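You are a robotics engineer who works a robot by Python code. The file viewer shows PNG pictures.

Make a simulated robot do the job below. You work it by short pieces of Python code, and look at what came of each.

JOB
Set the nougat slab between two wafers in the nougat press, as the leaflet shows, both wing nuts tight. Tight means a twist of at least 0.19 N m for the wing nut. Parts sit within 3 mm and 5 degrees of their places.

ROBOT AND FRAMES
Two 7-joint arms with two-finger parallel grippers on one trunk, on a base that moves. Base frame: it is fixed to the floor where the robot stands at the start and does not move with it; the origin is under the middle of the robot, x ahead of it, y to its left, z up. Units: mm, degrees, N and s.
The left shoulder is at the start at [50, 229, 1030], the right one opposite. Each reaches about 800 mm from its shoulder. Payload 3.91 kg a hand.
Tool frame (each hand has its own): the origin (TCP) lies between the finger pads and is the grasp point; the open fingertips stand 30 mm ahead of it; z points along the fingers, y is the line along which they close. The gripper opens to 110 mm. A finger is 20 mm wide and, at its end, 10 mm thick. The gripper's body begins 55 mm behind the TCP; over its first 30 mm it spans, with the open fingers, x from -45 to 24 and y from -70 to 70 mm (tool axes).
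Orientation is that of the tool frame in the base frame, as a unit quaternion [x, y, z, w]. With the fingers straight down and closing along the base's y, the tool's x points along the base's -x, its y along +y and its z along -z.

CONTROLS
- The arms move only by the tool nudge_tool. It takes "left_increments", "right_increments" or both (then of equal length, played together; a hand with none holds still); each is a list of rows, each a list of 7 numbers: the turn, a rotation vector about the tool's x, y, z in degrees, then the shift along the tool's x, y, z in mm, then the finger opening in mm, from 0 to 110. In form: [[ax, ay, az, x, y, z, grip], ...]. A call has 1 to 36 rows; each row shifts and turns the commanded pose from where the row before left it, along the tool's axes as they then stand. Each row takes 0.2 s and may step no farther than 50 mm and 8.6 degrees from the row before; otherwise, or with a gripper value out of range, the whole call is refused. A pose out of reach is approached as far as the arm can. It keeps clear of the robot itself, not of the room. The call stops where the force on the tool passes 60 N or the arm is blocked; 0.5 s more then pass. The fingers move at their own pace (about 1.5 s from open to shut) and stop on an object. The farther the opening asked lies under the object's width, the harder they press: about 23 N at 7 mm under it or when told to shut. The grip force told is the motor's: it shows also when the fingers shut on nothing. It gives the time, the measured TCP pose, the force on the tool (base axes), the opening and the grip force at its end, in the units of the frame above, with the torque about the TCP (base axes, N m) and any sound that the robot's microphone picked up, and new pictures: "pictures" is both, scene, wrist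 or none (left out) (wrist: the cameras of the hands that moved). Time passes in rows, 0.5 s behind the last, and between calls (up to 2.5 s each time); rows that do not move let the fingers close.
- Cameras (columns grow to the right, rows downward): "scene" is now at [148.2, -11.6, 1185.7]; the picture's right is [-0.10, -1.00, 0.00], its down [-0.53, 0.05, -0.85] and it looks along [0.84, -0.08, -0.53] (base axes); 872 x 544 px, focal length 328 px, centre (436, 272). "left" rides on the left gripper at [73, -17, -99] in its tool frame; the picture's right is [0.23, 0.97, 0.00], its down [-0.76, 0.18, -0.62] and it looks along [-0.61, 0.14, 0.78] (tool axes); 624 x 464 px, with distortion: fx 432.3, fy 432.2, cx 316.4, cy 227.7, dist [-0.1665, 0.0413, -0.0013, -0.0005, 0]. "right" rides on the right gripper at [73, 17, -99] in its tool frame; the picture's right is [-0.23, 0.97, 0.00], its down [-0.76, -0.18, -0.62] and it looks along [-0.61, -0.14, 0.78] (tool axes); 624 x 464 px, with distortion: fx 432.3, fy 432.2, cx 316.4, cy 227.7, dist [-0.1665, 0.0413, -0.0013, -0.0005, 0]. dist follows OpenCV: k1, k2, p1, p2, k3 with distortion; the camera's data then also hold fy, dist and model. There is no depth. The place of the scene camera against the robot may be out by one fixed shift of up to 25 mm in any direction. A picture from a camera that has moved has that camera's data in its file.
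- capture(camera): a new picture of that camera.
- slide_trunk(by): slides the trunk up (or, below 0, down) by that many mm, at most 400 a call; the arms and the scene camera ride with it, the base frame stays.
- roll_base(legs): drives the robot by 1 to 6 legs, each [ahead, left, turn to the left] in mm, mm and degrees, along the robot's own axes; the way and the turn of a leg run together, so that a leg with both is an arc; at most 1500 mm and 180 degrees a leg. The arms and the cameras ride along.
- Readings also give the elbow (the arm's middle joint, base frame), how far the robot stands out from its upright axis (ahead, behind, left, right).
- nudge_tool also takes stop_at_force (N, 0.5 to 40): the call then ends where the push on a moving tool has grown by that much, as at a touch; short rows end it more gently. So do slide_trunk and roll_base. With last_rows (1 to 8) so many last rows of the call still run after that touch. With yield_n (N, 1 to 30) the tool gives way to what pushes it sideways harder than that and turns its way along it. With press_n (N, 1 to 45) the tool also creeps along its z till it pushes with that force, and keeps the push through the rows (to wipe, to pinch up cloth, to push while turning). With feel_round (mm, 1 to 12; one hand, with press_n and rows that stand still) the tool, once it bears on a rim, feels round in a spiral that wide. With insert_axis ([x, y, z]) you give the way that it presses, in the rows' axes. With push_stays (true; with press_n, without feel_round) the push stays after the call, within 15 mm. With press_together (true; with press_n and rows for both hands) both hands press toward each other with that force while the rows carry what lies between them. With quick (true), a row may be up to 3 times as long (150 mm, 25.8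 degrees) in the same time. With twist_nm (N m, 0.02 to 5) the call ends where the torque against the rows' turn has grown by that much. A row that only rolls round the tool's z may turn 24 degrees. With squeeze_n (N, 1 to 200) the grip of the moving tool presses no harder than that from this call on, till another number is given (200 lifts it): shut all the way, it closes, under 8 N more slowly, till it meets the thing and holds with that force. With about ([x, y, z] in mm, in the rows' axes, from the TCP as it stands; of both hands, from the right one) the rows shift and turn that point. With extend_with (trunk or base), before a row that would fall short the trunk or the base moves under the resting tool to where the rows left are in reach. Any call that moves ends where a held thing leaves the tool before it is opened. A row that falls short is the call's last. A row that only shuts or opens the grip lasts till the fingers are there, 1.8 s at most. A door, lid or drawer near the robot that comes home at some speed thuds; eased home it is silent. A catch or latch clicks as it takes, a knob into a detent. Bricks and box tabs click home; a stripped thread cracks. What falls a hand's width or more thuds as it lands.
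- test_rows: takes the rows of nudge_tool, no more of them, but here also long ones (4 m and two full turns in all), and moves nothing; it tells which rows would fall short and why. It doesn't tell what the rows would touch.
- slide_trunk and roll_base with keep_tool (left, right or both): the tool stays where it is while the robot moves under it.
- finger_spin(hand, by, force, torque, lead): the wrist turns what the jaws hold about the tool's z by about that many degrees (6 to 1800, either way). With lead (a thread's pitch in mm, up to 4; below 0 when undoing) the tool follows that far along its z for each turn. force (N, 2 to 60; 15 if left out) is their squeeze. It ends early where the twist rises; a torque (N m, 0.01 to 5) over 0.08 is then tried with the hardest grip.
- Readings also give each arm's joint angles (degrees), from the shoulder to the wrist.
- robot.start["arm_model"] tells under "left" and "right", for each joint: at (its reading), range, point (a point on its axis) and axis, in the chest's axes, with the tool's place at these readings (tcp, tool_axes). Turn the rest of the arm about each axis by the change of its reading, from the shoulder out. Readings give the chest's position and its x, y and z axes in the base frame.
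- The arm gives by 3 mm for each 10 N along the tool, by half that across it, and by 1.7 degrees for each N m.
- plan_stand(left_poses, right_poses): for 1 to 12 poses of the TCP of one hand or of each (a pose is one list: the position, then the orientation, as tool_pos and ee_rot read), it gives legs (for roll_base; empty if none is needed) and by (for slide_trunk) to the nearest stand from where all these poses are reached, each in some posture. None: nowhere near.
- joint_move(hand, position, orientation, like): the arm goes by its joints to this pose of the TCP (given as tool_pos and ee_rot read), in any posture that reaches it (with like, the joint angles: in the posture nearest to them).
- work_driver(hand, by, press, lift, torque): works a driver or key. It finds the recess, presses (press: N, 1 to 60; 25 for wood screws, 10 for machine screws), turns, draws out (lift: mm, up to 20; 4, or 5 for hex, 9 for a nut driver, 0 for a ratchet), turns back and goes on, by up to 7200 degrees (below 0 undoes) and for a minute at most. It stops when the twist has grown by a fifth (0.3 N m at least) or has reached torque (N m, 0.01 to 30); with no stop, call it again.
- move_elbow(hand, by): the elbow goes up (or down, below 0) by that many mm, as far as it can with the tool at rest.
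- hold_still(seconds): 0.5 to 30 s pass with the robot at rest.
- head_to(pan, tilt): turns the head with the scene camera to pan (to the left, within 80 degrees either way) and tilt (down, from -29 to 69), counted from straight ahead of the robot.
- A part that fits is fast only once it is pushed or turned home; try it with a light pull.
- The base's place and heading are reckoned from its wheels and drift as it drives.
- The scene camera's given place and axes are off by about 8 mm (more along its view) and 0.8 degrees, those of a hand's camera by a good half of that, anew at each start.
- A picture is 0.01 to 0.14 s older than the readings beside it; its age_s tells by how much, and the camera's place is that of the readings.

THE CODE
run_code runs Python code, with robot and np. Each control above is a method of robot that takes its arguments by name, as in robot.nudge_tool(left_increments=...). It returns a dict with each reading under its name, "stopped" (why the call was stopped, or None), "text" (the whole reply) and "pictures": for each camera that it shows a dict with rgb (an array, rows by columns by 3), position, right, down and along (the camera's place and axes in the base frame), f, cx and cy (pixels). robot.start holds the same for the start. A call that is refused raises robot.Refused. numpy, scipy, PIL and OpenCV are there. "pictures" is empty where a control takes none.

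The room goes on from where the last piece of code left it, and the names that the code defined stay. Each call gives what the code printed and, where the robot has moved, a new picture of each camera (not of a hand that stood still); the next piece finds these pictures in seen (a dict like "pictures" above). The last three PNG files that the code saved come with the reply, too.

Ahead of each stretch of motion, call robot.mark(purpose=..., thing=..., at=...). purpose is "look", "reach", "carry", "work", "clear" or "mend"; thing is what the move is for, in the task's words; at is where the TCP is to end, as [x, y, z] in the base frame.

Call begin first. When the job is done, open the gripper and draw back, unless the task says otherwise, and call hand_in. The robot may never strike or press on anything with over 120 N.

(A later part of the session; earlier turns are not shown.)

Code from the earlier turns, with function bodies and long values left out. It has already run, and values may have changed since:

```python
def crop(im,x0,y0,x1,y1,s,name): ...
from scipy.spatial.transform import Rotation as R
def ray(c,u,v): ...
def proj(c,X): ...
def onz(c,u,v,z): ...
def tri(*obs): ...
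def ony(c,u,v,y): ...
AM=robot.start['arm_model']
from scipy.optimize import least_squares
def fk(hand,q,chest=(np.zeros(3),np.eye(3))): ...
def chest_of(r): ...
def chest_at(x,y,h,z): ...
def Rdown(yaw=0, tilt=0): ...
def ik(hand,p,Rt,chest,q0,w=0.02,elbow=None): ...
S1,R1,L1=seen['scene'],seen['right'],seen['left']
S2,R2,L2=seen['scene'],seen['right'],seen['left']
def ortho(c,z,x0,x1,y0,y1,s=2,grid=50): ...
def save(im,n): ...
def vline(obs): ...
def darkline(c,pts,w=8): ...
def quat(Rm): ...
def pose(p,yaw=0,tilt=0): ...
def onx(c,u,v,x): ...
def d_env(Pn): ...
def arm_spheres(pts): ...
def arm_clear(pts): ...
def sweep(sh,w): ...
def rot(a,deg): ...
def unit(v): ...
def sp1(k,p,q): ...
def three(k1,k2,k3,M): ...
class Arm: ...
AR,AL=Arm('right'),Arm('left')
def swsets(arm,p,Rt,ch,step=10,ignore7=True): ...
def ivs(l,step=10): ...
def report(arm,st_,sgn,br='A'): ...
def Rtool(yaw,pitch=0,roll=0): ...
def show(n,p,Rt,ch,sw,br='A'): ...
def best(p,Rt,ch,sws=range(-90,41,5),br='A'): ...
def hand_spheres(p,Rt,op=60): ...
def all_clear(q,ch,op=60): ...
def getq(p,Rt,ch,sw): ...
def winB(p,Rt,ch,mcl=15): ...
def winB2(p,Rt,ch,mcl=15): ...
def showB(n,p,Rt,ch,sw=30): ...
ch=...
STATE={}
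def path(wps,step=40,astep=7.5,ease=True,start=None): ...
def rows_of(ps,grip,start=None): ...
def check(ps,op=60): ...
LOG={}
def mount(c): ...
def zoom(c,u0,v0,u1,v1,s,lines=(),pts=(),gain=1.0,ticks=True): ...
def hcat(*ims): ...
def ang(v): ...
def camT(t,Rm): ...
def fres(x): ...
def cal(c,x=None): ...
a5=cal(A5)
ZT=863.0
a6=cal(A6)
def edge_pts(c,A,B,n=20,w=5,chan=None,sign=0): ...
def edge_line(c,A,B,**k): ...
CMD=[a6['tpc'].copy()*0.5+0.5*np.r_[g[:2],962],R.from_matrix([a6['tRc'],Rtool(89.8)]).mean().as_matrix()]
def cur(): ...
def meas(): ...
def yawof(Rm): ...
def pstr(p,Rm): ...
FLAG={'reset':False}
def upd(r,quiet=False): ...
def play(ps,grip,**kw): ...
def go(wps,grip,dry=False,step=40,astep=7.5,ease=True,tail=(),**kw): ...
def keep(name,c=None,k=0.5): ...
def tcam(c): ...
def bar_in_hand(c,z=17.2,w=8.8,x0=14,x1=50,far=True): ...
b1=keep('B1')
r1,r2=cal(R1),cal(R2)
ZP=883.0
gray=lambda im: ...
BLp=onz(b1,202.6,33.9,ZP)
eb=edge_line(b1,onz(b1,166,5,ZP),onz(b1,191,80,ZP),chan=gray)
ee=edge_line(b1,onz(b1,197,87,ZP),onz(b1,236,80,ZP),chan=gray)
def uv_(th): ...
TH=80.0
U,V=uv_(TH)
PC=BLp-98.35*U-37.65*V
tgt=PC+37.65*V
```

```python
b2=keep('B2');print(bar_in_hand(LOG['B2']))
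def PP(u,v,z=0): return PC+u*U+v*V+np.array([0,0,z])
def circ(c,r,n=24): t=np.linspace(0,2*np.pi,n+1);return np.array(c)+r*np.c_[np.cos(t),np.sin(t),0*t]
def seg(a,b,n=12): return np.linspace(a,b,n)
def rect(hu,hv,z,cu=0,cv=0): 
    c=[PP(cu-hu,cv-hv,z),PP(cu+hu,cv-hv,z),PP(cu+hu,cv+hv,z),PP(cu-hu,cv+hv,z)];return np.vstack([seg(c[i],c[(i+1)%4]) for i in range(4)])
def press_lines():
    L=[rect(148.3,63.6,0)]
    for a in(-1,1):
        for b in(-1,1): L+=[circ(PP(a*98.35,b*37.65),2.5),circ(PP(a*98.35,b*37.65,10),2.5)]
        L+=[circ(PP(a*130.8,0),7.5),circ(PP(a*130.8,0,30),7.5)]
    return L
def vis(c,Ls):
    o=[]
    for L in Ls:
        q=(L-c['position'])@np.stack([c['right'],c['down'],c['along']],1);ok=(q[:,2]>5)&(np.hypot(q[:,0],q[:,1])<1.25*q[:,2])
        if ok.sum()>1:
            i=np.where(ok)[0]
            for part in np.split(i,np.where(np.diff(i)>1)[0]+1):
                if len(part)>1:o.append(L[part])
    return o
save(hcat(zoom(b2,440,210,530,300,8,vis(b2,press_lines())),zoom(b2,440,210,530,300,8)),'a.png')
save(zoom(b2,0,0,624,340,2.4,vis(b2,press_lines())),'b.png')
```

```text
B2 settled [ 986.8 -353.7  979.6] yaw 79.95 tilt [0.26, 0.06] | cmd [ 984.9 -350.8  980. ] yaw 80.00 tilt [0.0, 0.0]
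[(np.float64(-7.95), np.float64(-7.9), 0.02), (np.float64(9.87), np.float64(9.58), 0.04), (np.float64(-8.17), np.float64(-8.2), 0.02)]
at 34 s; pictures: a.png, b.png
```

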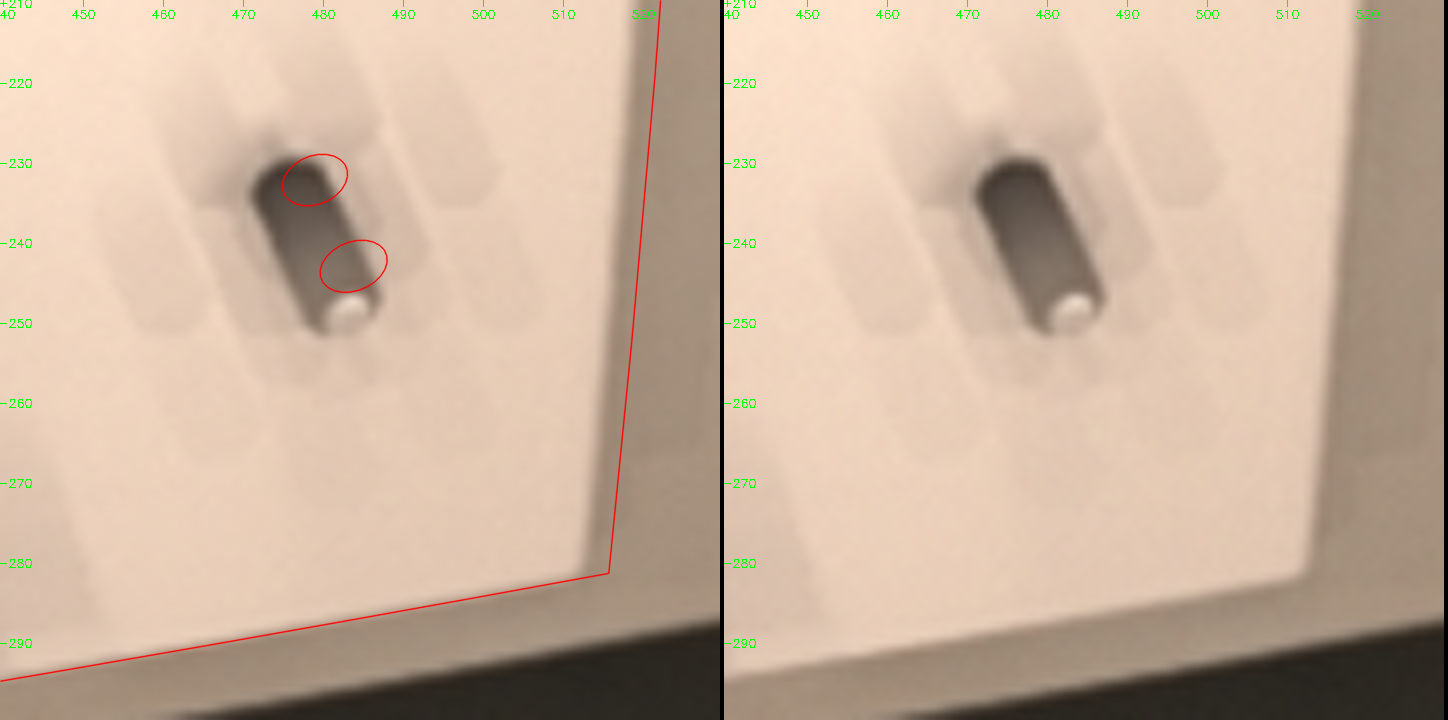

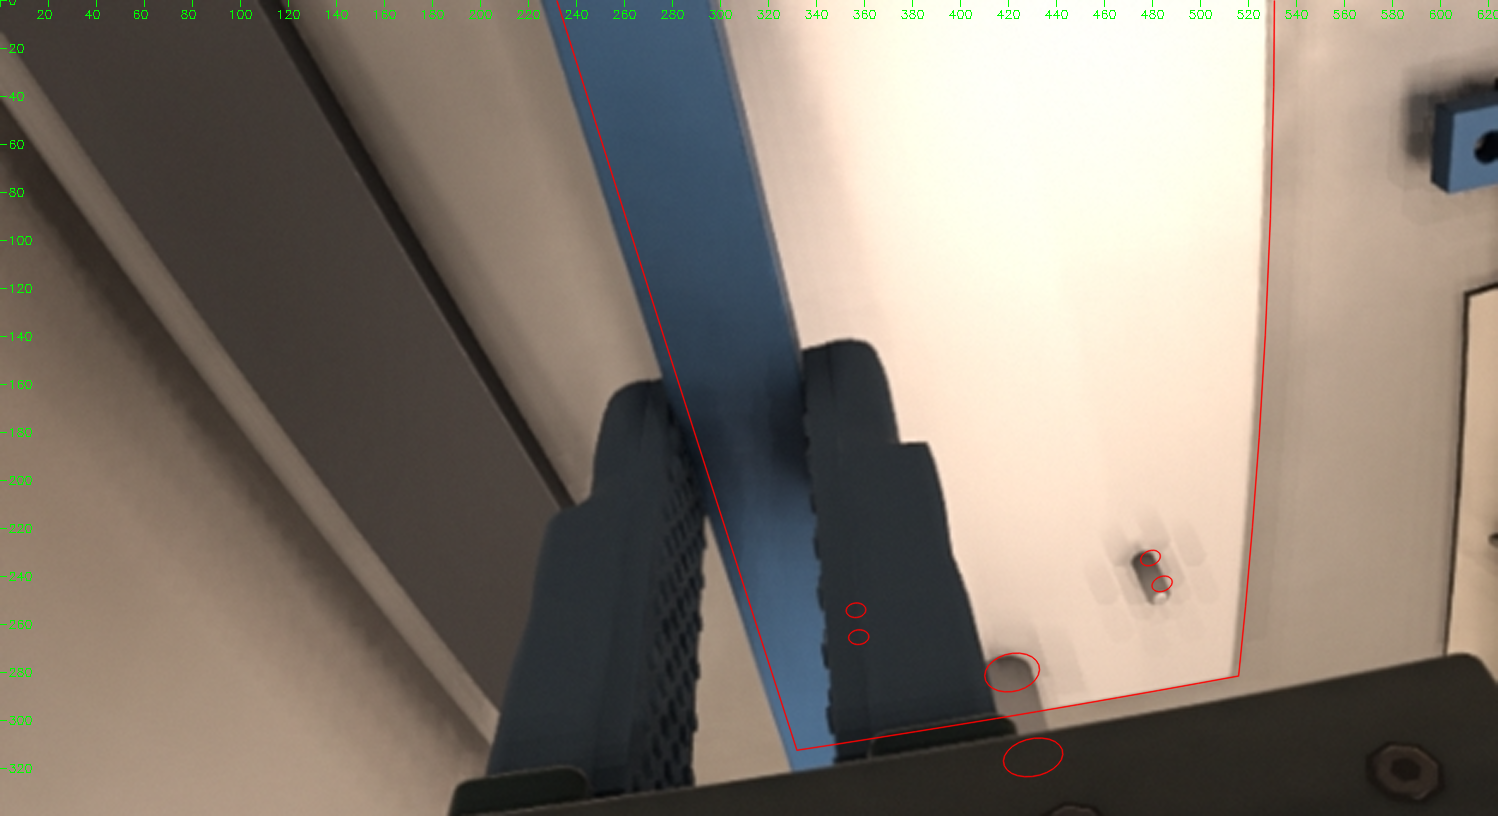

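```python
def blobc(c,u,v,r=4,bright=True):
    g=c['rgb'].astype(float).mean(2);u0,v0=int(round(u)),int(round(v))
    for _ in range(3):
        P_=g[v0-r:v0+r+1,u0-r:u0+r+1];w=(P_-P_.min()) if bright else (P_.max()-P_);w=np.clip(w-0.5*w.max(),0,None)
        yy,xx=np.mgrid[-r:r+1,-r:r+1];u,v=u0+(w*xx).sum()/w.sum(),v0+(w*yy).sum()/w.sum();u0,v0=int(round(u)),int(round(v))
    return round(u,2),round(v,2)
obs={'A1':[(237,96),(266,110),(220,144)],'A2':[(86,156),(166,170),(58,257)],'A3':[(74,166),(156,178),(49,268)],'A5':[(247,21),(277,42),(235,68)],'A6':[(65,47),(122,68),(43,113)],'A7':[None,(38,135),None],'A8':[(29,78),(108,101),None]}
O={n:[None if p is None else blobc(LOG[n],*p,r=3) for p in v] for n,v in obs.items()};print(O)
names=list(O)
def bres(x):
    X=x[:9].reshape(3,3);e=[]
    for i,n in enumerate(names):
        d=x[9+6*i:15+6*i];c=cal(LOG[n]);Rr=R.from_rotvec(np.radians(d[3:])).as_matrix()
        c.update(position=c['position']+d[:3],right=Rr@c['right'],down=Rr@c['down'],along=Rr@c['along'])
        for j,p in enumerate(O[n]):
            if p: e+=list((proj(c,X[j])[0]-p)/0.3)
        e+=list(d[:3]/0.8)+list(d[3:]/0.08)
    return np.array(e)
X0=[tri(*[(cal(LOG[n]),*O[n][j]) for n in names if O[n][j]])[0] for j in range(3)]
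s=least_squares(bres,np.r_[np.ravel(X0),np.zeros(6*len(names))]);print(s.x[:9].reshape(3,3),np.sqrt(np.mean(s.fun**2)))
D={n:s.x[9+6*i:15+6*i] for i,n in enumerate(names)}
for n in names: print(n,np.round(D[n],2).tolist(),cal(LOG[n])['tpc']+D[n][:3])
print('hole',onz(a5,429.7,192.7,870)+D['A5'][:3],onz(a6,353.7,254.2,870)+D['A6'][:3])
```

```text
{'A1': [(np.float64(237.06), np.float64(94.25)), (np.float64(266.16), np.float64(110.42)), (np.float64(219.15), np.float64(143.7))], 'A2': [(np.float64(84.78), np.float64(155.81)), (np.float64(165.19), np.float64(169.37)), (np.float64(58.63), np.float64(257.06))], 'A3': [(np.float64(73.79), np.float64(165.78)), (np.float64(155.53), np.float64(177.72)), (np.float64(48.77), np.float64(267.14))], 'A5': [(np.float64(245.85), np.float64(21.48)), (np.float64(276.31), np.float64(40.16)), (np.float64(233.62), np.float64(68.16))], 'A6': [(np.float64(64.61), np.float64(46.76)), (np.float64(122.51), np.float64(68.23)), (np.float64(42.83), np.float64(112.8))], 'A7': [None, (np.float64(38.49), np.float64(135.36)), None], 'A8': [(np.float64(28.85), np.float64(77.97)), (np.float64(107.13), np.float64(101.41)), None]}
[[ 662.9 -226.3  902.6]
 [ 653.6 -208.5  884.9]
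 [ 673.7 -209.1  920. ]] 0.3863413813125757
A1 [0.11, 0.64, 0.11, 0.01, -0.02, 0.01] [ 625.3 -221.8 1009. ]
A2 [0.7, -0.72, -0.37, -0.01, -0.01, -0.01] [ 613.7 -184.1  895.5]
A3 [0.16, 0.04, 0.61, 0.02, -0.01, -0.01] [ 610.6 -185.2  893.9]
A5 [-0.45, 0.23, -0.14, 0.01, 0.02, 0.0] [ 637.  -188.7 1038.9]
A6 [-0.35, 0.35, 0.59, 0.02, 0.01, 0.0] [ 580.6 -165.5  962. ]
A7 [-0.32, -0.0, -0.26, -0.0, 0.01, 0.0] [ 580.2 -163.8  894.9]
A8 [0.14, -0.53, -0.54, -0.03, 0.0, -0.0] [ 593.1 -166.   917.4]
hole [581.3 -67.5 869.9] [579.9 -69.6 870.6]
at 34 s; pictures: none, as the robot has not moved
```

```python
def adj(c,d):
    c=dict(c);Rr=R.from_rotvec(np.radians(d[3:6])).as_matrix()
    c.update(position=c['position']+d[:3],right=Rr@c['right'],down=Rr@c['down'],along=Rr@c['along']);return c
c5,c6=adj(a5,D['A5']),adj(a6,D['A6'])
print('bar end corners',tri((c5,420.5,204.4),(c6,342.5,267)),tri((c5,442.4,199.4),(c6,370.2,262)))
for z in(865,867,869): print(z,onz(c5,429.7,192.7,z),onz(c6,353.7,254.2,z),(onz(c6,342.5,267,z)+onz(c6,370.2,262,z))/2,(onz(c5,420.5,204.4,z)+onz(c5,442.4,199.4,z))/2)
# press features: pixel of pin feet and corners
def px_from_ortho(c,x,y,z): return proj(c,[x,y,z])[0]
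old={'r1':(r1,{(1,-1):(926.8,-233.6),(-1,-1):(895.5,-427.8),(1,1):(1001.0,-245.7),(-1,1):(970.2,-440)}),'r2':(r2,{(1,-1):(926.8,-234.5),(-1,-1):(894.8,-429),(1,1):(1001.5,-246.5),(-1,1):(969.5,-441.2)})}
for z in(877,879,881,883):
    o=[]
    for n,(c,d) in old.items():
        X={k:onz(c,*px_from_ortho(c,*v,884),z) for k,v in d.items()}
        o+=[(np.linalg.norm(X[1,-1]-X[-1,-1])+np.linalg.norm(X[1,1]-X[-1,1]))/2,(np.linalg.norm(X[1,1]-X[1,-1])+np.linalg.norm(X[-1,1]-X[-1,-1]))/2]
    bl=onz(b1,202.6,33.9,z);fl=onz(b2,475.9,233.0,z)
    eb=edge_line(b1,onz(b1,166,5,z),onz(b1,191,80,z),chan=gray);ef=edge_line(b2,onz(b2,527,10,z),onz(b2,513,275,z),chan=gray,n=30);ee=edge_line(b1,onz(b1,197,87,z),onz(b1,236,80,z),chan=gray);e2=edge_line(b2,onz(b2,442,294.5,z),onz(b2,509,282.5,z),chan=gray)
    u,v=uv_(ef[2])
    print(z,np.round(o,1),'BL',bl,'FL',fl,'d',round((bl-fl)@u,1),round((bl-fl)@v,1),'ang',eb[2],ef[2],ee[2],e2[2],'pin-edge',round((eb[1]-bl)@v,1),round((fl-ef[1])@v,1),'pin-end',round((ee[0]-bl)@u,1),round((e2[1]-fl)@u,1))
```

```text
bar end corners (array([589.2, -54.9, 864.8]), [0.3, 0.3]) (array([571.5, -54.1, 863.8]), [0.2, 0.2])
865 [580.6 -63.8 865. ] [580.4 -64.4 865. ] [580.4 -55.5 865. ] [580.3 -54.8 865. ]
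867 [580.8 -65.3 867. ] [580.2 -66.2 867. ] [580.2 -57.4 867. ] [580.6 -56.3 867. ]
869 [581.1 -66.8 869. ] [580. -68. 869.] [580.  -59.3 869. ] [580.8 -57.8 869. ]
877 [199.9  76.7 199.2  76.5] BL [1003.9 -253.1  877. ] FL [ 929.  -235.2  877. ] d -4.3 76.9 ang 79.73 79.8 169.56 169.93 pin-edge 26.2 26.4 pin-end 50.4 50.7
879 [199.   76.3 198.7  76.2] BL [1003.3 -253.4  879. ] FL [ 929.2 -237.1  879. ] d -2.9 75.8 ang 79.73 79.8 169.56 169.93 pin-edge 26.0 26.2 pin-end 50.2 50.2
881 [198.1  76.  198.1  76. ] BL [1002.6 -253.7  881. ] FL [ 929.5 -239.   881. ] d -1.5 74.6 ang 79.73 79.8 169.56 169.93 pin-edge 25.9 25.9 pin-end 50.0 49.7
883 [197.2  75.6 197.5  75.8] BL [1002. -254.  883.] FL [ 929.7 -240.9  883. ] d -0.1 73.5 ang 79.73 79.8 169.56 169.93 pin-edge 25.8 25.7 pin-end 49.7 49.2
at 34 s; pictures: none, as the robot has not moved
```

```python
ZT=860.;ZP=880.;TH=79.8;U,V=uv_(TH)
PC=onz(b2,475.9,233.0,ZP)-99*U+38*V;print(PC)
def press_lines():
    L=[rect(149,64,0)]
    for a in(-1,1):
        for b in(-1,1): L+=[circ(PP(a*99,b*38),2.8),circ(PP(a*99,b*38,14),1.7)]
        L+=[circ(PP(a*131.5,0),7.5),circ(PP(a*131.5,0,30),7.5)]
    return L
CMD[:]=[b2['tpc'],b2['tRc']]
tgt=PP(99-97.9,38);tgt[2]=941;print(tgt)
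robot.mark(purpose='carry',thing='long bar',at=[float(a) for a in tgt])
r=go([(tgt,Rtool(TH))],0,step=15)
```

```text
[ 949.2 -342.2  880. ]
[ 986.8 -347.9  941. ]
rows 5 hand clear wall/back/leaflet/table [121.8  89.7 163.   49. ] wrist dist 452..457
t 34.9 | meas [ 985.1 -345.3  940.7] yaw 79.86 tilt [-0.25, -0.06] F [0.5, -0.3, -0.6] T [0.0, -0.02, 0.0] open 17.1 gf 23.5
  q [  72.  123. -102.   91.  100.  -63.  -57.] el [729.9, -432.5, 1262.4] sw 63 cl [ 64. 112. 101. 222.] chz 1220.4
   right joints allow a turn about the tool's z of: [260.0, -110.0]
at 35 s; pictures: scene, right
```

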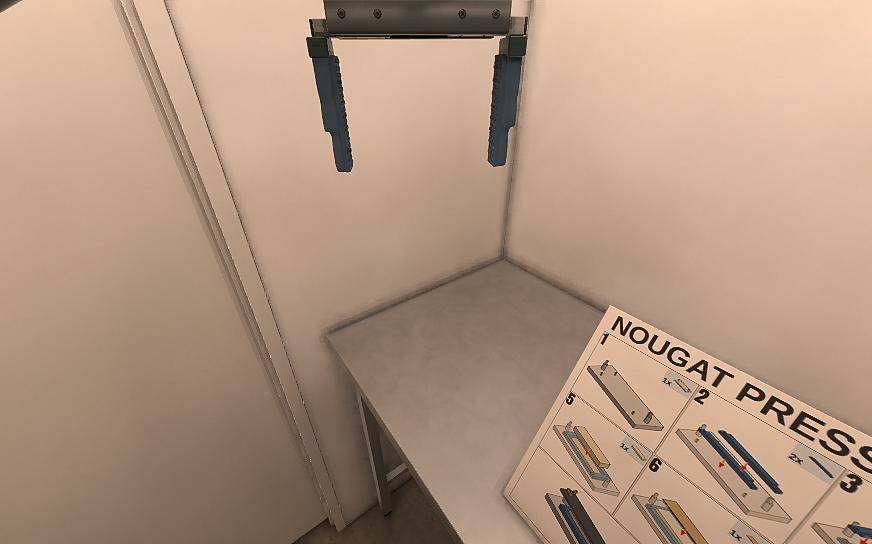

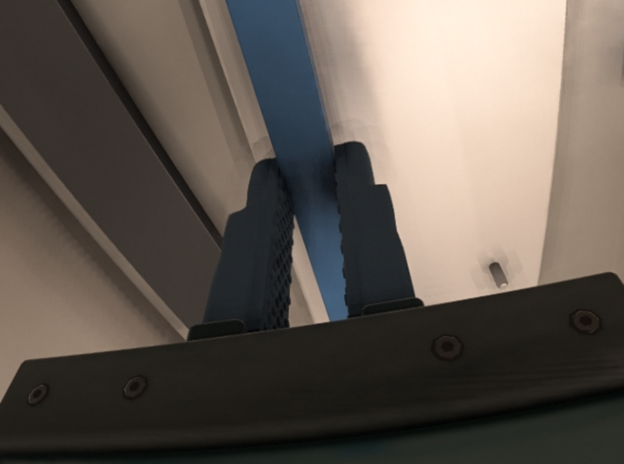

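```python
b3=keep('B3',k=1)
save(hcat(zoom(b3,470,245,530,300,10,vis(b3,press_lines())),zoom(b3,160,0,340,200,4,vis(b3,press_lines()),gain=1.4)),'a.png')
for z in(-2,0,2):
    ef=edge_line(b3,PP(-30,-64,z),PP(80,-64,z),chan=gray,n=30,w=7);eb=edge_line(b3,PP(-38,64,z),PP(10,64,z),chan=gray,n=20,w=6)
    print(z,ef[2:],eb[2:],'front v',np.round([(ef[0]-PC)@V,(ef[1]-PC)@V],2).tolist(),'back v',np.round([(eb[0]-PC)@V,(eb[1]-PC)@V],2).tolist())
print('tool uv',(b3['tpc']-PC)@U,(b3['tpc']-PC)@V)
```

```text
B3 settled [ 985.7 -344.4  939.1] yaw 79.91 tilt [-0.15, -0.12] | cmd [ 986.8 -347.9  941. ] yaw 79.80 tilt [0.0, 0.0]
-2 (79.89, 0.06) (79.57, 0.03) front v [-66.19, -66.36] back v [63.16, 63.35]
0 (79.87, 0.06) (79.59, 0.03) front v [-65.18, -65.31] back v [62.6, 62.78]
2 (79.89, 0.06) (79.75, 0.03) front v [-64.13, -64.29] back v [62.14, 62.18]
tool uv 4.271926720498118 36.28436370509479
at 35 s; pictures: a.png
```

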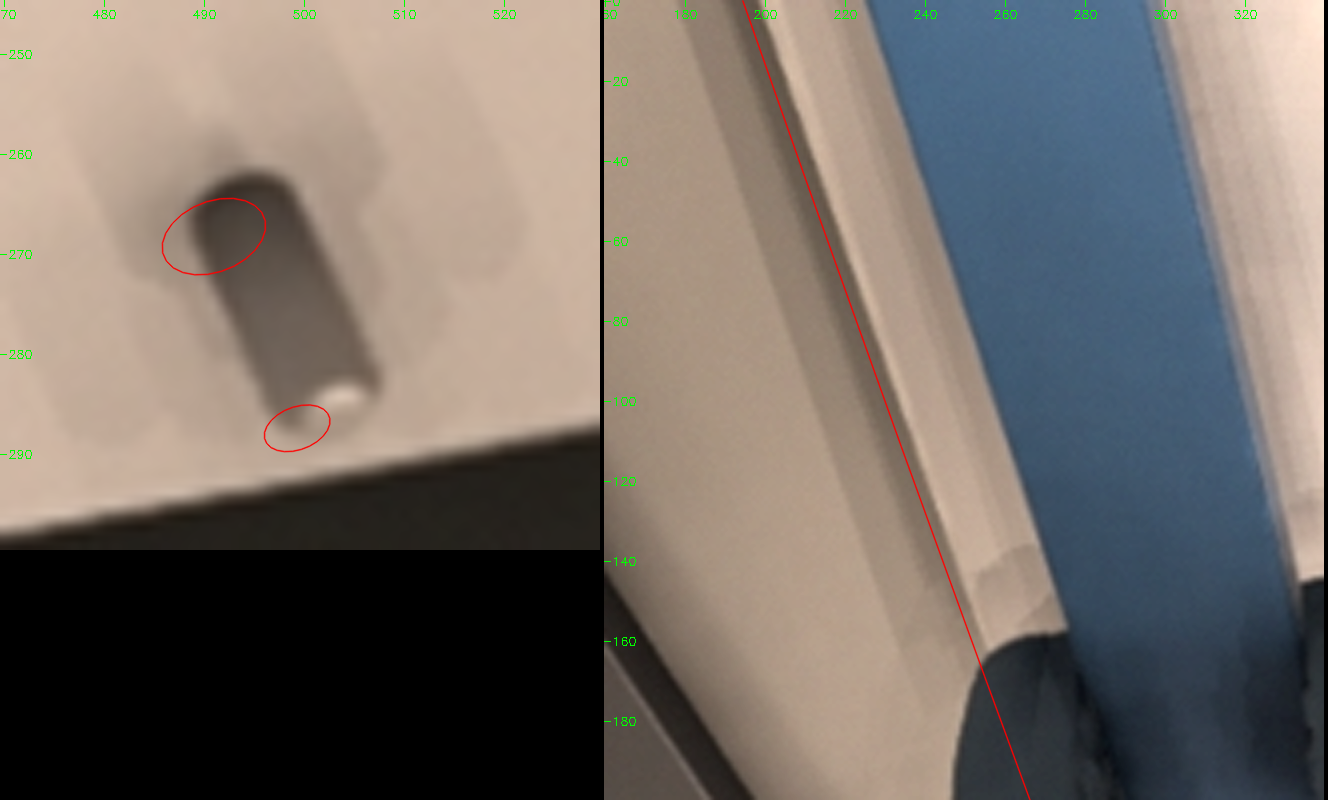

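```python
fl=onz(b3,494.3,265.8,ZP);print((fl-PC)@U,(fl-PC)@V)
PC=PC+U*((fl-PC)@U-99)+V*(-1.3);print(PC)
tgt=PP(1.1,38);
robot.mark(purpose='carry',thing='long bar',at=[float(tgt[0]),float(tgt[1]),915])
def at(p,z): return np.array([p[0],p[1],z],float)
p,Rm=cur()
ps=[(at((p+tgt)/2,937),Rtool(79.8)),(at(tgt,934),Rtool(79.8)),(at(tgt,932),Rtool(79.8))]
r=play(ps,0)
```

```text
97.66480631817046 -39.78935383722713
[ 947.7 -343.3  880. ]
t 35.8 | meas [ 984.8 -349.8  934.4] yaw 79.86 tilt [-0.16, 0.01] F [-0.1, -0.3, -1.4] T [-0.03, -0.02, 0.04] open 17.3 gf 22.7
  q [  73.  122. -104.   90.  100.  -62.  -58.] el [731.2, -432.5, 1260.9] sw 62 cl [ 64. 112. 101. 215.] chz 1220.4
   right joints allow a turn about the tool's z of: [260.0, -110.0]
at 36 s; pictures: scene, right
```

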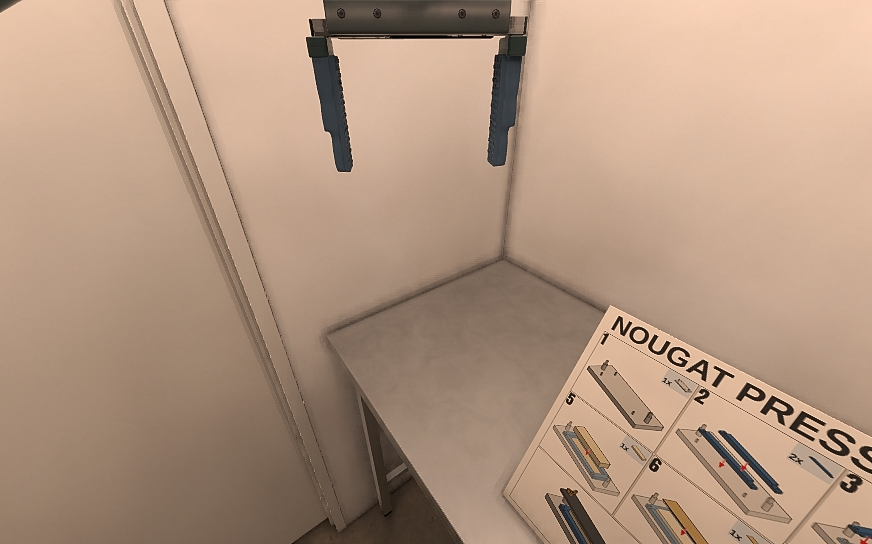

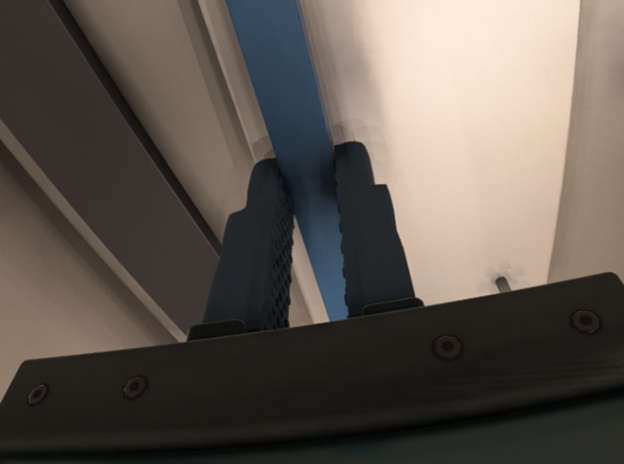

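```python
b4=keep('B4',k=1)
def press_w(c,uf=(-30,70),ub=(-38,10),W=128.0):
    z=0
    for _ in range(3):
        ef=edge_line(c,PP(uf[0],-64,z),PP(uf[1],-64,z),chan=gray,n=30,w=7);eb=edge_line(c,PP(ub[0],64,z),PP(ub[1],64,z),chan=gray,n=20,w=6)
        vf=((ef[0]+ef[1])/2-PC)@V;vb=((eb[0]+eb[1])/2-PC)@V;h=c['position'][2]-ZP-z
        zz=z;z=z+h*(1-W/(vb-vf))
    print('dz',round(zz,2),'v centre',round((vf+vb)/2,2),'ang',ef[2],eb[2],'tool uv',round((c['tpc']-PC)@U,2),round((c['tpc']-PC)@V,2));return zz
dz=press_w(b4)
save(zoom(b4,475,260,535,300,12,[circ(PP(99,-38.4,dz),2.9)]),'a.png')
print(bar_in_hand(LOG['B4'],z=21,w=9))
```

```text
B4 settled [ 985.  -349.3  933.6] yaw 80.02 tilt [-0.11, -0.07] | cmd [ 985.3 -348.9  932. ] yaw 79.80 tilt [0.0, 0.0]
dz 1.27 v centre -1.25 ang 79.91 79.62 tool uv 0.72 37.78
[(np.float64(-8.82), np.float64(-8.76), 0.03), (np.float64(9.13), np.float64(9.21), 0.04), (np.float64(-8.99), np.float64(-8.94), 0.02)]
at 36 s; pictures: a.png
```

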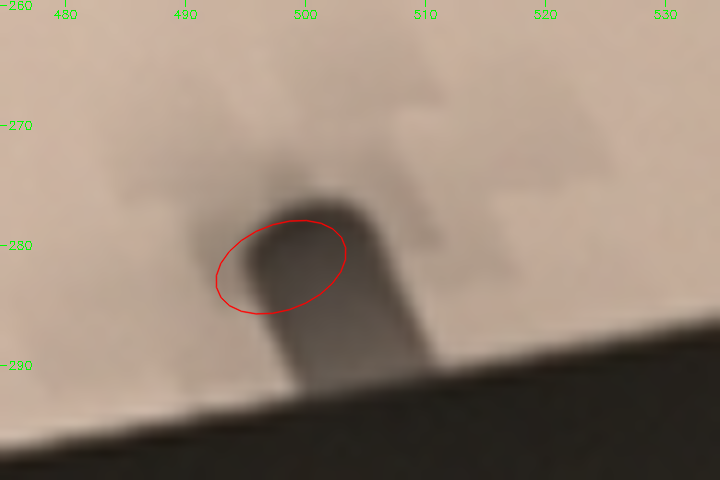

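```python
fl=onz(b4,500.5,280.1,ZP+dz);print((fl-PC)@U-99)
PC=PC+U*((fl-PC)@U-99)+V*(-1.25);tgt=PP(1.1,38)
ps=[(at(tgt,z),Rtool(79.8)) for z in (931,928,925,922,919,916,913.5)]
r=play(ps,0,stop_at_force=5)
```

```text
-0.9535121456286646
t 37.9 | meas [ 984.3 -348.3  917.4] yaw 79.45 tilt [0.0, 0.0] F [-0.3, 0.5, 0.3] T [-0.08, 0.01, 0.02] open 17.3 gf 23.2
  q [  73.  121. -106.   90.  100.  -60.  -57.] el [735.2, -429.2, 1257.4] sw 60 cl [ 66. 114.  97. 200.] chz 1220.4
   right joints allow a turn about the tool's z of: [260.0, -110.0] | stopped in row 7 (right hand): the force on the tool changed by as much as was asked; the commanded pose now lies on the row's line, as far along as the tool got
at 38 s; pictures: scene, right
```

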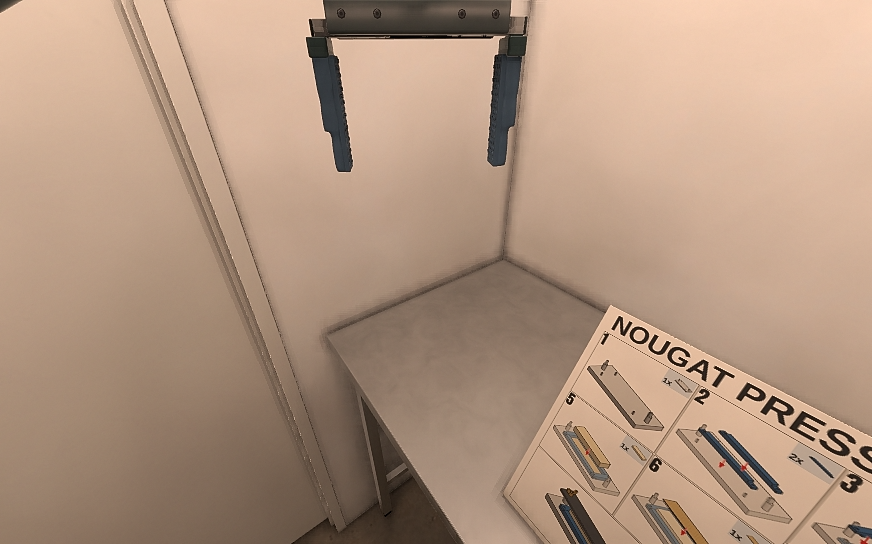

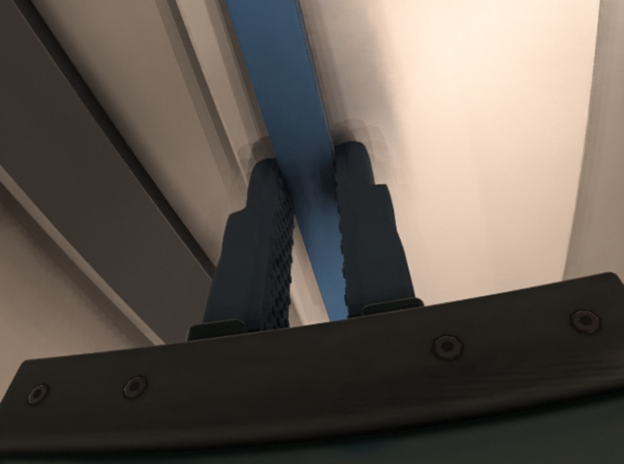

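```python
b5=keep('B5');print(bar_in_hand(LOG['B5'],z=21,w=9));press_w(b5,uf=(-25,50),ub=(-38,0))
def jac(q,ch):
    m=AM['right'];Rr=np.eye(3);p,Rt,pts=fk('right',q,ch);J=[]
    for i in range(7):
        a=ch[1]@Rr@AR.k[i];J.append(np.r_[np.cross(a,p-pts[i]),a*300]);Rr=Rr@rot(AR.k[i],q[i]-AR.at[i])
    return p,Rt,pts,np.array(J).T
def simq(q,ps,ch,Wt=np.ones(7),sub=3):
    q=np.array(q,float);out=[]
    for P_,R_ in ps:
        for _ in range(6):
            p,Rt,pts,J=jac(q,ch);e=np.r_[P_-p,300*R.from_matrix(R_@Rt.T).as_rotvec()]
            n=np.linalg.norm(e);e=e*min(1,25/max(n,1e-9))
            Wi=np.diag(1/Wt);q=q+np.degrees(Wi@J.T@np.linalg.solve(J@Wi@J.T+4*np.eye(6),e))
        out.append(q.copy())
    return np.array(out)
def tst(n0,n1,wps,ch,Wt):
    q0=LOG[n0]['q'];p,Rt,_=fk('right',q0,ch);p1,R1_,pts1=fk('right',LOG[n1]['q'],ch)
    qs=simq(q0,path(wps+[(p1,R1_)],start=(p,Rt)),ch,Wt);return round(AR.swivel(fk('right',qs[-1],ch)[2])),round(AR.swivel(pts1))
for Wt in (np.ones(7),np.array([4,4,2,2,1,1,1.]),np.array([1,1,1,1,3,3,3.])):
    print(Wt,tst('B1','B2',[],LOG['B2']['chest'],Wt),tst('A8','A9',[],LOG['A9']['chest'],Wt),tst('A1','A2',[],LOG['A2']['chest'],Wt),tst('B2','B5',[],LOG['B2']['chest'],Wt),tst('A5','A7',[],LOG['A7']['chest'],Wt))
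ch=chest_of(STATE)
for sw in(20,30,40,50,60,70,80):
    for p in ((960,-30,1000),(978,-28,892)):
        q=[q for q,m in AR.solve(p,Rtool(4),ch,sw) if q[1]>90 and q[5]<0][0];print(sw,np.round(q),np.round(all_clear(q,ch)),end=' | ')
    print()
```

```text
B5 settled [ 985.3 -349.8  917.3] yaw 79.46 tilt [-0.04, -0.02] | cmd [ 984.3 -348.3  917.4] yaw 79.45 tilt [0.0, 0.0]
[(np.float64(-8.86), np.float64(-8.82), 0.02), (np.float64(9.06), np.float64(9.15), 0.06), (np.float64(-8.95), np.float64(-8.94), 0.02)]
dz -0.02 v centre 1.69 ang 79.91 80.58 tool uv 1.25 39.4
Traceback (most recent call last):
  File "code56", line 21, in <module>
    print(Wt,tst('B1','B2',[],LOG['B2']['chest'],Wt),tst('A8','A9',[],LOG['A9']['chest'],Wt),tst('A1','A2',[],LOG['A2']['chest'],Wt),tst('B2','B5',[],LOG['B2']['chest'],Wt),tst('A5','A7',[],LOG['A7']['chest'],Wt))
                                                                                                              ~~~~~~~~~^^^^^^^^^
KeyError: 'chest'
at 38 s; pictures: none, as the robot has not moved
```

```python
for Wt in (np.ones(7),np.array([4,4,2,2,1,1,1.]),np.array([1,1,1,1,3,3,3.])):
    print(Wt,tst('B1','B2',[],LOG['B2']['chest'],Wt),tst('A8','A9',[],LOG['A9']['chest'],Wt),tst('B2','B5',[],LOG['B2']['chest'],Wt))
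ch=chest_of(STATE)
for sw in(20,30,40,50,60,70,80):
    for p in ((960,-30,1000),(978,-28,892)):
        q=[q for q,m in AR.solve(p,Rtool(4),ch,sw) if q[1]>90 and q[5]<0][0];print(sw,np.round(q),np.round(all_clear(q,ch)),end=' | ')
    print()
```

```text
[1. 1. 1. 1. 1. 1. 1.] (67, 66) (81, 81) (60, 61)
[4. 4. 2. 2. 1. 1. 1.] (62, 66) (85, 81) (59, 61)
[1. 1. 1. 1. 3. 3. 3.] (74, 66) (68, 81) (62, 61)
20 [-29. 141. -22. 104. 146. -37.  42.] [326. 140.  69. 108.] | 20 [-51. 132. -10.  94. 139. -30.  46.] [326. 122.  95.   0.] | 
30 [-25. 133. -18. 104. 133. -43.  51.] [300. 140.  68. 108.] | 30 [-49. 125.  -4.  94. 124. -35.  55.] [324. 122.  87.   0.] | 
40 [-22. 126. -14. 104. 122. -49.  58.] [270. 140.  68. 108.] | 40 [-49. 118.   2.  94. 113. -42.  61.] [294. 122.  75.   0.] | 
50 [-19. 118. -10. 104. 113. -56.  63.] [243. 140.  68. 108.] | 50 [-51. 111.  11.  94. 104. -49.  64.] [267. 122.  59.   0.] | 
60 [-16. 111.  -6. 104. 106. -64.  66.] [220. 140.  68. 108.] | 60 [-59. 104.  26.  94.  96. -56.  66.] [244. 122.  41.  -0.] | 
70 [-14. 103.  -2. 104.  99. -71.  68.] [204. 140.  66. 108.] | 70 [-83.  98.  56.  94.  89. -63.  66.] [226. 122.  21.  -0.] | 
80 [-16.  95.   6. 104.  93. -79.  69.] [193. 140.  41. 108.] | 80 [225.  98. 115.  94.  83. -71.  65.] [214. 122.  -7.  -0.] |
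at 38 s; pictures: none, as the robot has not moved
```

```python
def d_env(Pn):
    Pn=np.atleast_2d(Pn);x,y,z=Pn.T
    dw=(y-(WALLY-0.035*(x-950)))
    db=(WALLX+0.03*(y+365))-x
    xl=x-0.038*(y+184)
    a=np.array([641,860.]);b=np.array([789,1131.]);ab=b-a
    t=np.clip(((xl-a[0])*ab[0]+(z-a[1])*ab[1])/(ab@ab),0,1)
    dl=np.sqrt((xl-a[0]-t*ab[0])**2+(z-a[1]-t*ab[1])**2+np.maximum(0,np.maximum(LEAFY-y,y-160))**2)
    dt=np.sqrt(np.maximum(0,558-x)**2+np.maximum(0,z-858)**2)
    return np.stack([dw,db,dl,dt],1)
WALLY=-575;WALLX=1140;LEAFY=-272
def check(ps,op=60,q0=None,verbose=False):
    ch=chest_of(STATE);qs=simq(STATE['right_joint angles'] if q0 is None else q0,ps,ch);mh=np.full(4,1e9);ma=mh.copy()
    for q,(p,Rm) in zip(qs,ps):
        H=hand_spheres(p,Rm,op);h=(d_env(H[:,:3])-H[:,3:4]).min(0);pts=fk('right',q,ch)[2];a=arm_clear(pts);mh=np.minimum(mh,h);ma=np.minimum(ma,a)
        if verbose: print(np.round(p),np.round(q),round(AR.swivel(pts)),np.round(h[:3]),np.round(a[:3]))
    mg=np.minimum(qs-AR.rg[:,0],AR.rg[:,1]-qs).min(0)
    print('rows',len(ps),'hand',np.round(mh[:3]),'arm',np.round(ma[:3]),'margins',np.round(mg),'end q',np.round(qs[-1]),'sw',round(AR.swivel(pts)),'maxstep',np.abs(np.diff(qs,axis=0)).max().round() if len(qs)>1 else 0)
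    return qs
p,Rm=cur()
wps=[(at(p,965),Rtool(79)),((975,-230,1010),Rtool(48)),((972,-70,1000),Rtool(10)),((978,-28,962),Rtool(4))]
qs=check(path(wps),42)
qs2=check(path([((978,-28,892),Rtool(4))],start=wps[-1]),42,q0=qs[-1])
qs3=check(path([((975,-40,960),Rtool(4)),((960,-200,1010),Rtool(-50)),((915,-335,985),Rtool(-100)),((910,-336,915),Rtool(-100))],start=((978,-28,892),Rtool(4))),20,q0=qs2[-1])
```

```text
rows 14 hand [129.  86.  79.] arm [ 61. 107.  13.] margins [ 98.  22.  44.  38.  63.  33. 106.] end q [ 62.  86. -72.  98.  87. -80.  66.] sw 84 maxstep 12.0
rows 4 hand [482. 120. 105.] arm [206. 124.   1.] margins [110.  61.  70.  47.  78.  38. 106.] end q [ 56.  83. -77.  94.  84. -69.  66.] sw 78 maxstep 4.0
rows 20 hand [184. 112.  85.] arm [ 51. 125.   5.] margins [105.  11.  40.  34.  62.  36.  41.] end q [  65.  130. -107.  108.   96.  -51.  131.] sw 54 maxstep 7.0
at 38 s; pictures: none, as the robot has not moved
```

```python
def qB(p,Rt,sw,sg=-1): return [q for q,m in AR.solve(p,Rt,chest_of(STATE),sw) if q[1]>90 and q[5]*sg>0][0]
def jcheck(q0,q1,op=60,verbose=False):
    ch=chest_of(STATE);m=np.full(4,1e9);p0=fk('right',q0,ch)[0];p1=fk('right',q1,ch)[0];dev=0;zl=1e9;tl=0
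    for t in np.linspace(0,1,21):
        q=np.array(q0)+(np.array(q1)-q0)*t;p,Rt,pts=fk('right',q,ch);c=all_clear(q,ch,op);m=np.minimum(m,c)
        dev=max(dev,np.linalg.norm(np.cross(p-p0,unit(p1-p0))));zl=min(zl,p[2]);tl=max(tl,np.degrees(np.arccos(-Rt[2,2])))
        if verbose and round(t*20)%2==0: print(np.round(p),round(yawof(Rt)),np.round(c))
    print('joint path clear',np.round(m),'dev %d lowest %d tilt %d'%(dev,zl,tl),'q1',np.round(q1))
qa=check(path([(at(p,985),Rtool(79))]),42)[-1]
for sw in(30,40):
    q1=qB((978,-28,965),Rtool(4),sw);jcheck(qa,q1,42,verbose=sw==40)
    qs2=check(path([((978,-28,892),Rtool(4))],start=(np.array([978,-28,965.]),Rtool(4))),42,q0=q1)
    qs3=check(path([((975,-40,960),Rtool(4)),((960,-200,1010),Rtool(-50)),((915,-335,985),Rtool(-100)),((910,-336,915),Rtool(-100))],start=((978,-28,892),Rtool(4))),20,q0=qs2[-1])
```

```text
rows 4 hand [129.  86. 163.] arm [ 60. 107. 100.] margins [ 98.  21.  43.  52.  63.  45. 115.] end q [ 70. 126. -94.  92. 101. -70. -57.] sw 68 maxstep 5.0
code59:7: RuntimeWarning: invalid value encountered in arccos
  dev=max(dev,np.linalg.norm(np.cross(p-p0,unit(p1-p0))));zl=min(zl,p[2]);tl=max(tl,np.degrees(np.arccos(-Rt[2,2])))
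joint path clear [60. 41. 97. 75.] dev 119 lowest 965 tilt 11 q1 [-33. 130. -14.  98. 131. -41.  51.]
rows 4 hand [482. 120. 104.] arm [318. 124.  88.] margins [ 16.  18. 135.  46.  33.  76. 120.] end q [-50. 128.  -7.  94. 129. -33.  52.] sw 26 maxstep 6.0
rows 20 hand [184. 112.  85.] arm [190. 125.  72.] margins [21.  9. 62. 34.  1. 74. 84.] end q [  1. 125. -85. 108. 162. -19.  88.] sw 6 maxstep 10.0
[ 985. -350.  985.] 79 [ 60.  86. 114.  95.]
[1003. -340. 1015.] 70 [ 72.  70. 119. 123.]
[1020. -321. 1039.] 62 [ 89.  57. 124. 146.]
[1034. -294. 1057.] 54 [109.  47. 127. 163.]
[1044. -260. 1067.] 47 [132.  41. 130. 172.]
[1049. -221. 1067.] 41 [157.  39. 130. 173.]
[1048. -180. 1060.] 34 [184.  43. 129. 165.]
[1041. -138. 1044.] 27 [210.  52. 125. 151.]
[1027.  -98. 1022.] 20 [236.  68. 119. 130.]
[1006.  -61.  995.] 12 [261.  91. 107. 104.]
[978. -28. 965.] 4 [283. 120.  97.  75.]
joint path clear [60. 39. 97. 75.] dev 112 lowest 965 tilt 12 q1 [-31. 123.  -9.  98. 120. -47.  57.]
rows 4 hand [482. 120. 104.] arm [288. 124.  80.] margins [ 17.  25. 139.  46.  45.  69. 114.] end q [-49. 121.  -1.  94. 118. -39.  58.] sw 35 maxstep 6.0
rows 20 hand [184. 112.  85.] arm [178. 125.  72.] margins [22. 10. 60. 34. 12. 68. 74.] end q [  7. 125. -87. 108. 150. -20.  98.] sw 10 maxstep 12.0
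at 38 s; pictures: none, as the robot has not moved
```

```python
def jmove(p,Rt,q1):
    r=robot.joint_move(hand='right',position=[float(a) for a in p],orientation=[float(a) for a in quat(Rt)],like=[float(a) for a in q1]);upd(r)
    CMD[:]=[np.array(p,float),Rt];FLAG['reset']=True;return r
p,Rm=cur()
robot.mark(purpose='clear',thing='long bar',at=[float(p[0]),float(p[1]),985])
ps=[(p,Rm)]+path([(at(p,985),Rtool(79))],step=30)
r=play(ps,[30]+[42]*(len(ps)-1))
B6=robot.capture(camera='right')['pictures']['right'];save(B6['rgb'],'a.png');LOG['B6']=dict(B6)
if not r['stopped']:
    robot.mark(purpose='reach',thing='second long bar',at=[978,-28,965])
    q1=qB((978,-28,965),Rtool(4),45);jcheck(np.array(STATE['right_joint angles']),q1,42)
    r=jmove((978,-28,965),Rtool(4),q1)
```

```text
t 39.8 | meas [ 982.  -350.3  986.7] yaw 79.04 tilt [0.0, 0.0] F [1.2, 0.5, -0.7] T [-0.01, 0.02, -0.01] open 42.4 gf 0.0
  q [ 70. 126. -94.  93. 102. -69. -57.] el [714.4, -438.1, 1276.6] sw 67 cl [ 59. 110. 115. 270.] chz 1220.4
   right joints allow a turn about the tool's z of: [260.0, -110.0]
joint path clear [59. 40. 95. 75.] dev 108 lowest 965 tilt 12 q1 [-30. 119.  -6.  98. 115. -51.  59.]
t 43.7 | meas [977.2 -28.7 965.1] yaw 4.13 tilt [0.01, -0.23] F [-0.8, -0.4, 0.1] T [0.0, 0.01, 0.02] open 42.4 gf 0.0
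  q [-30. 118.  -5.  98. 113. -52.  60.] el [856.8, -236.8, 1333.1] sw 46 cl [265. 125.  93. 249.] chz 1220.5
at 44 s; pictures: scene, right, a.png
```

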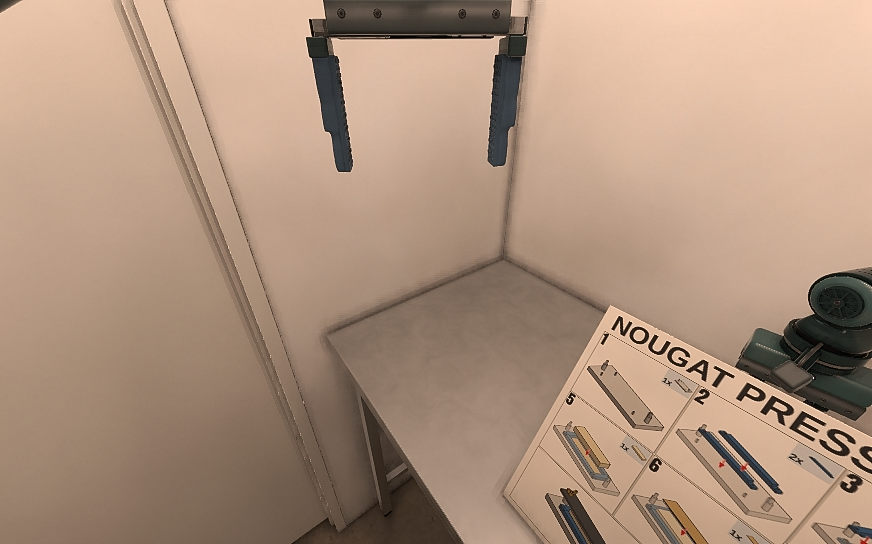

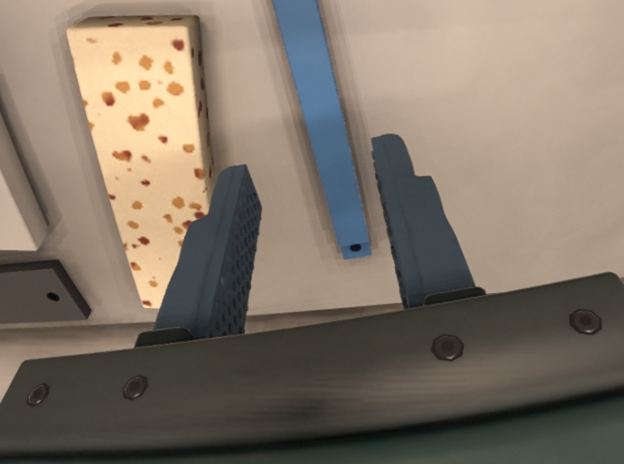

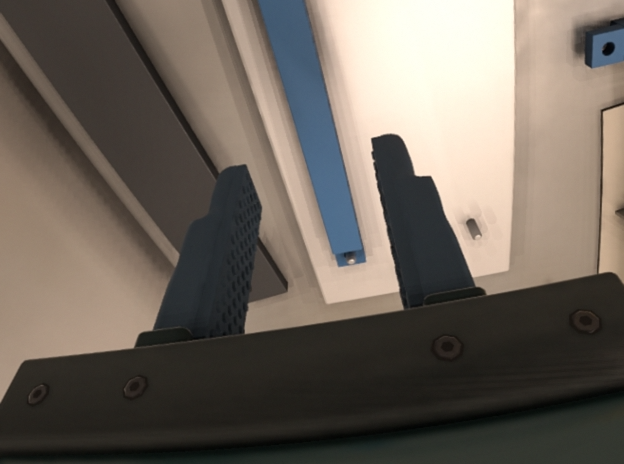

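```python
c1=keep('C1');SC1=seen['scene']
h=onz(c1,355.8,246.7,ZT+7);print(h)
d0=np.array([np.cos(np.radians(3.5)),np.sin(np.radians(3.5)),0]);n0=np.array([-d0[1],d0[0],0])
E=[edge_line(c1,at(h-d0*130+s_*9*n0,874),at(h-d0*15+s_*9*n0,874)) for s_ in(-1,1)];print(E)
b6=cal(LOG['B6'])
save(hcat(zoom(c1,330,225,385,270,12),zoom(b6,320,230,380,280,11,vis(b6,press_lines()))),'a.png')
save(zoom(SC1,720,255,872,430,6),'b.png')
```

```text
C1 settled [979.3 -27.3 965. ] yaw 4.26 tilt [0.04, -0.17] | cmd [978. -28. 965.] yaw 4.00 tilt [0.0, 0.0]
[1076.   -16.7  867. ]
[(array([946.9, -35.5, 874. ]), array([1061.6,  -27.2,  874. ]), 4.1, 0.09), (array([945.8, -17.4, 874. ]), array([1060.5,   -9.3,  874. ]), 4.04, 0.09)]
at 44 s; pictures: a.png, b.png
```

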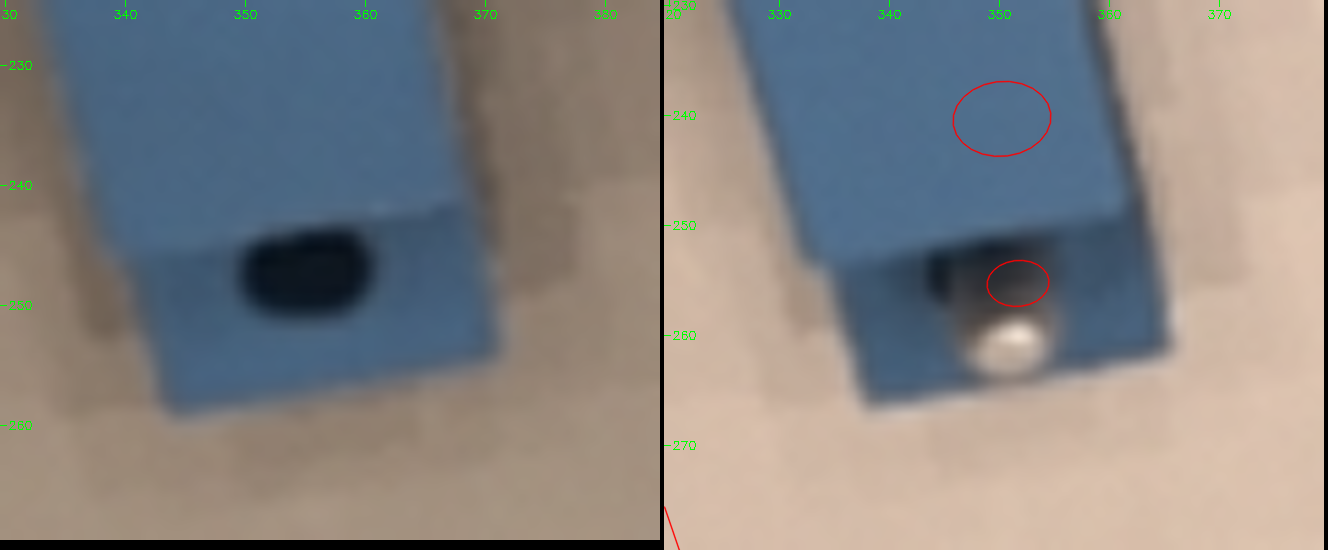

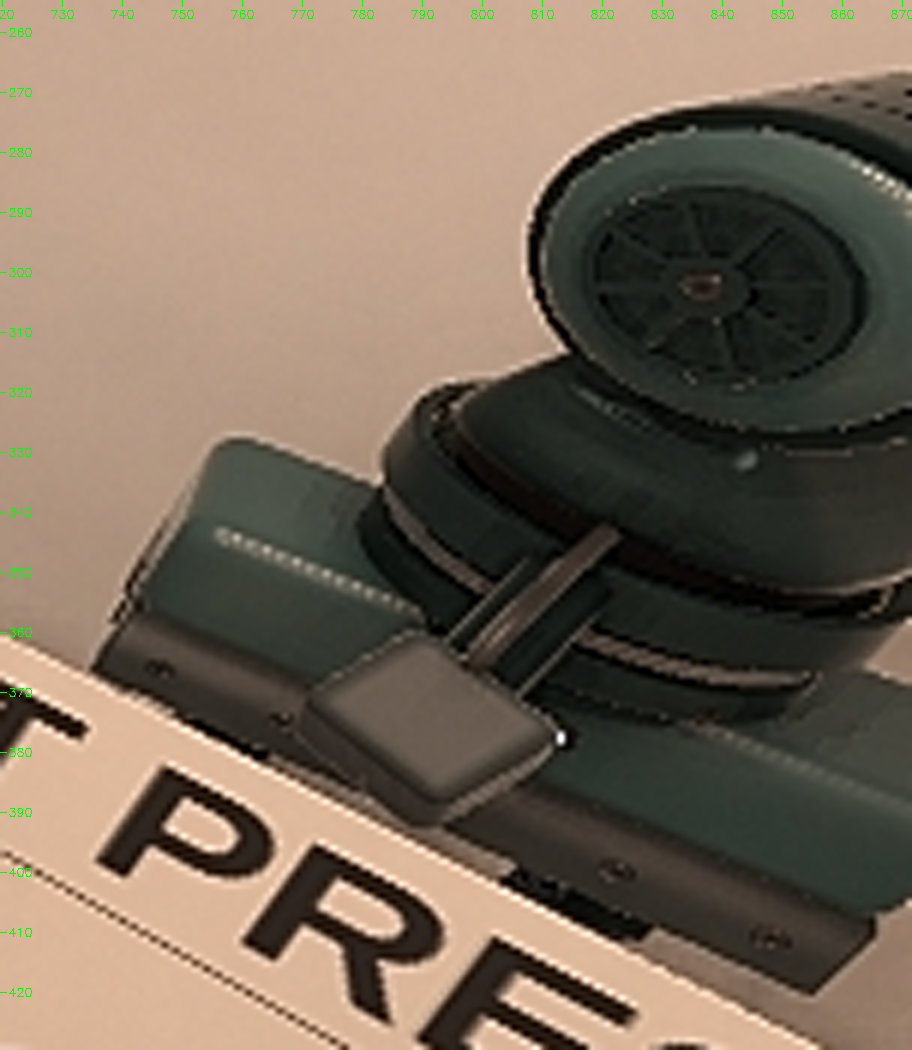

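```python
print((onz(c1,343.5,259.5,867)+onz(c1,371.5,254.5,867))/2, 'FL in B6',onz(b6,472,222,ZP),PP(99,-38))
g=np.array([977.3,-24.25,892])
robot.mark(purpose='reach',thing='second long bar',at=[float(a) for a in g])
r=go([(at(g,925),Rtool(4.07)),(g,Rtool(4.07))],[40,38,36,34,32,32],step=22,tail=[32])
```

```text
[1084.7  -16.5  867. ] FL in B6 [ 926.6 -235.7  880. ] [ 926.4 -239.8  880. ]
rows 6 hand [484. 119. 101.] arm [268. 124.  72.] margins [ 16.  29. 143.  46.  51.  64. 111.] end q [-50. 118.   4.  94. 112. -42.  61.] sw 41 maxstep 5.0
t 45.3 | meas [976.4 -24.2 893.7] yaw 3.67 tilt [-0.12, 0.11] F [-1.1, 0.4, 0.4] T [0.03, 0.01, 0.01] open 32.2 gf 0.2
  q [-50. 117.   4.  94. 111. -43.  62.] el [873.9, -206.8, 1296.6] sw 41 cl [295. 126.  72. 177.] chz 1220.5
   right joints allow a turn about the tool's z of: [140.0, -240.0]
at 45 s; pictures: scene, right
```

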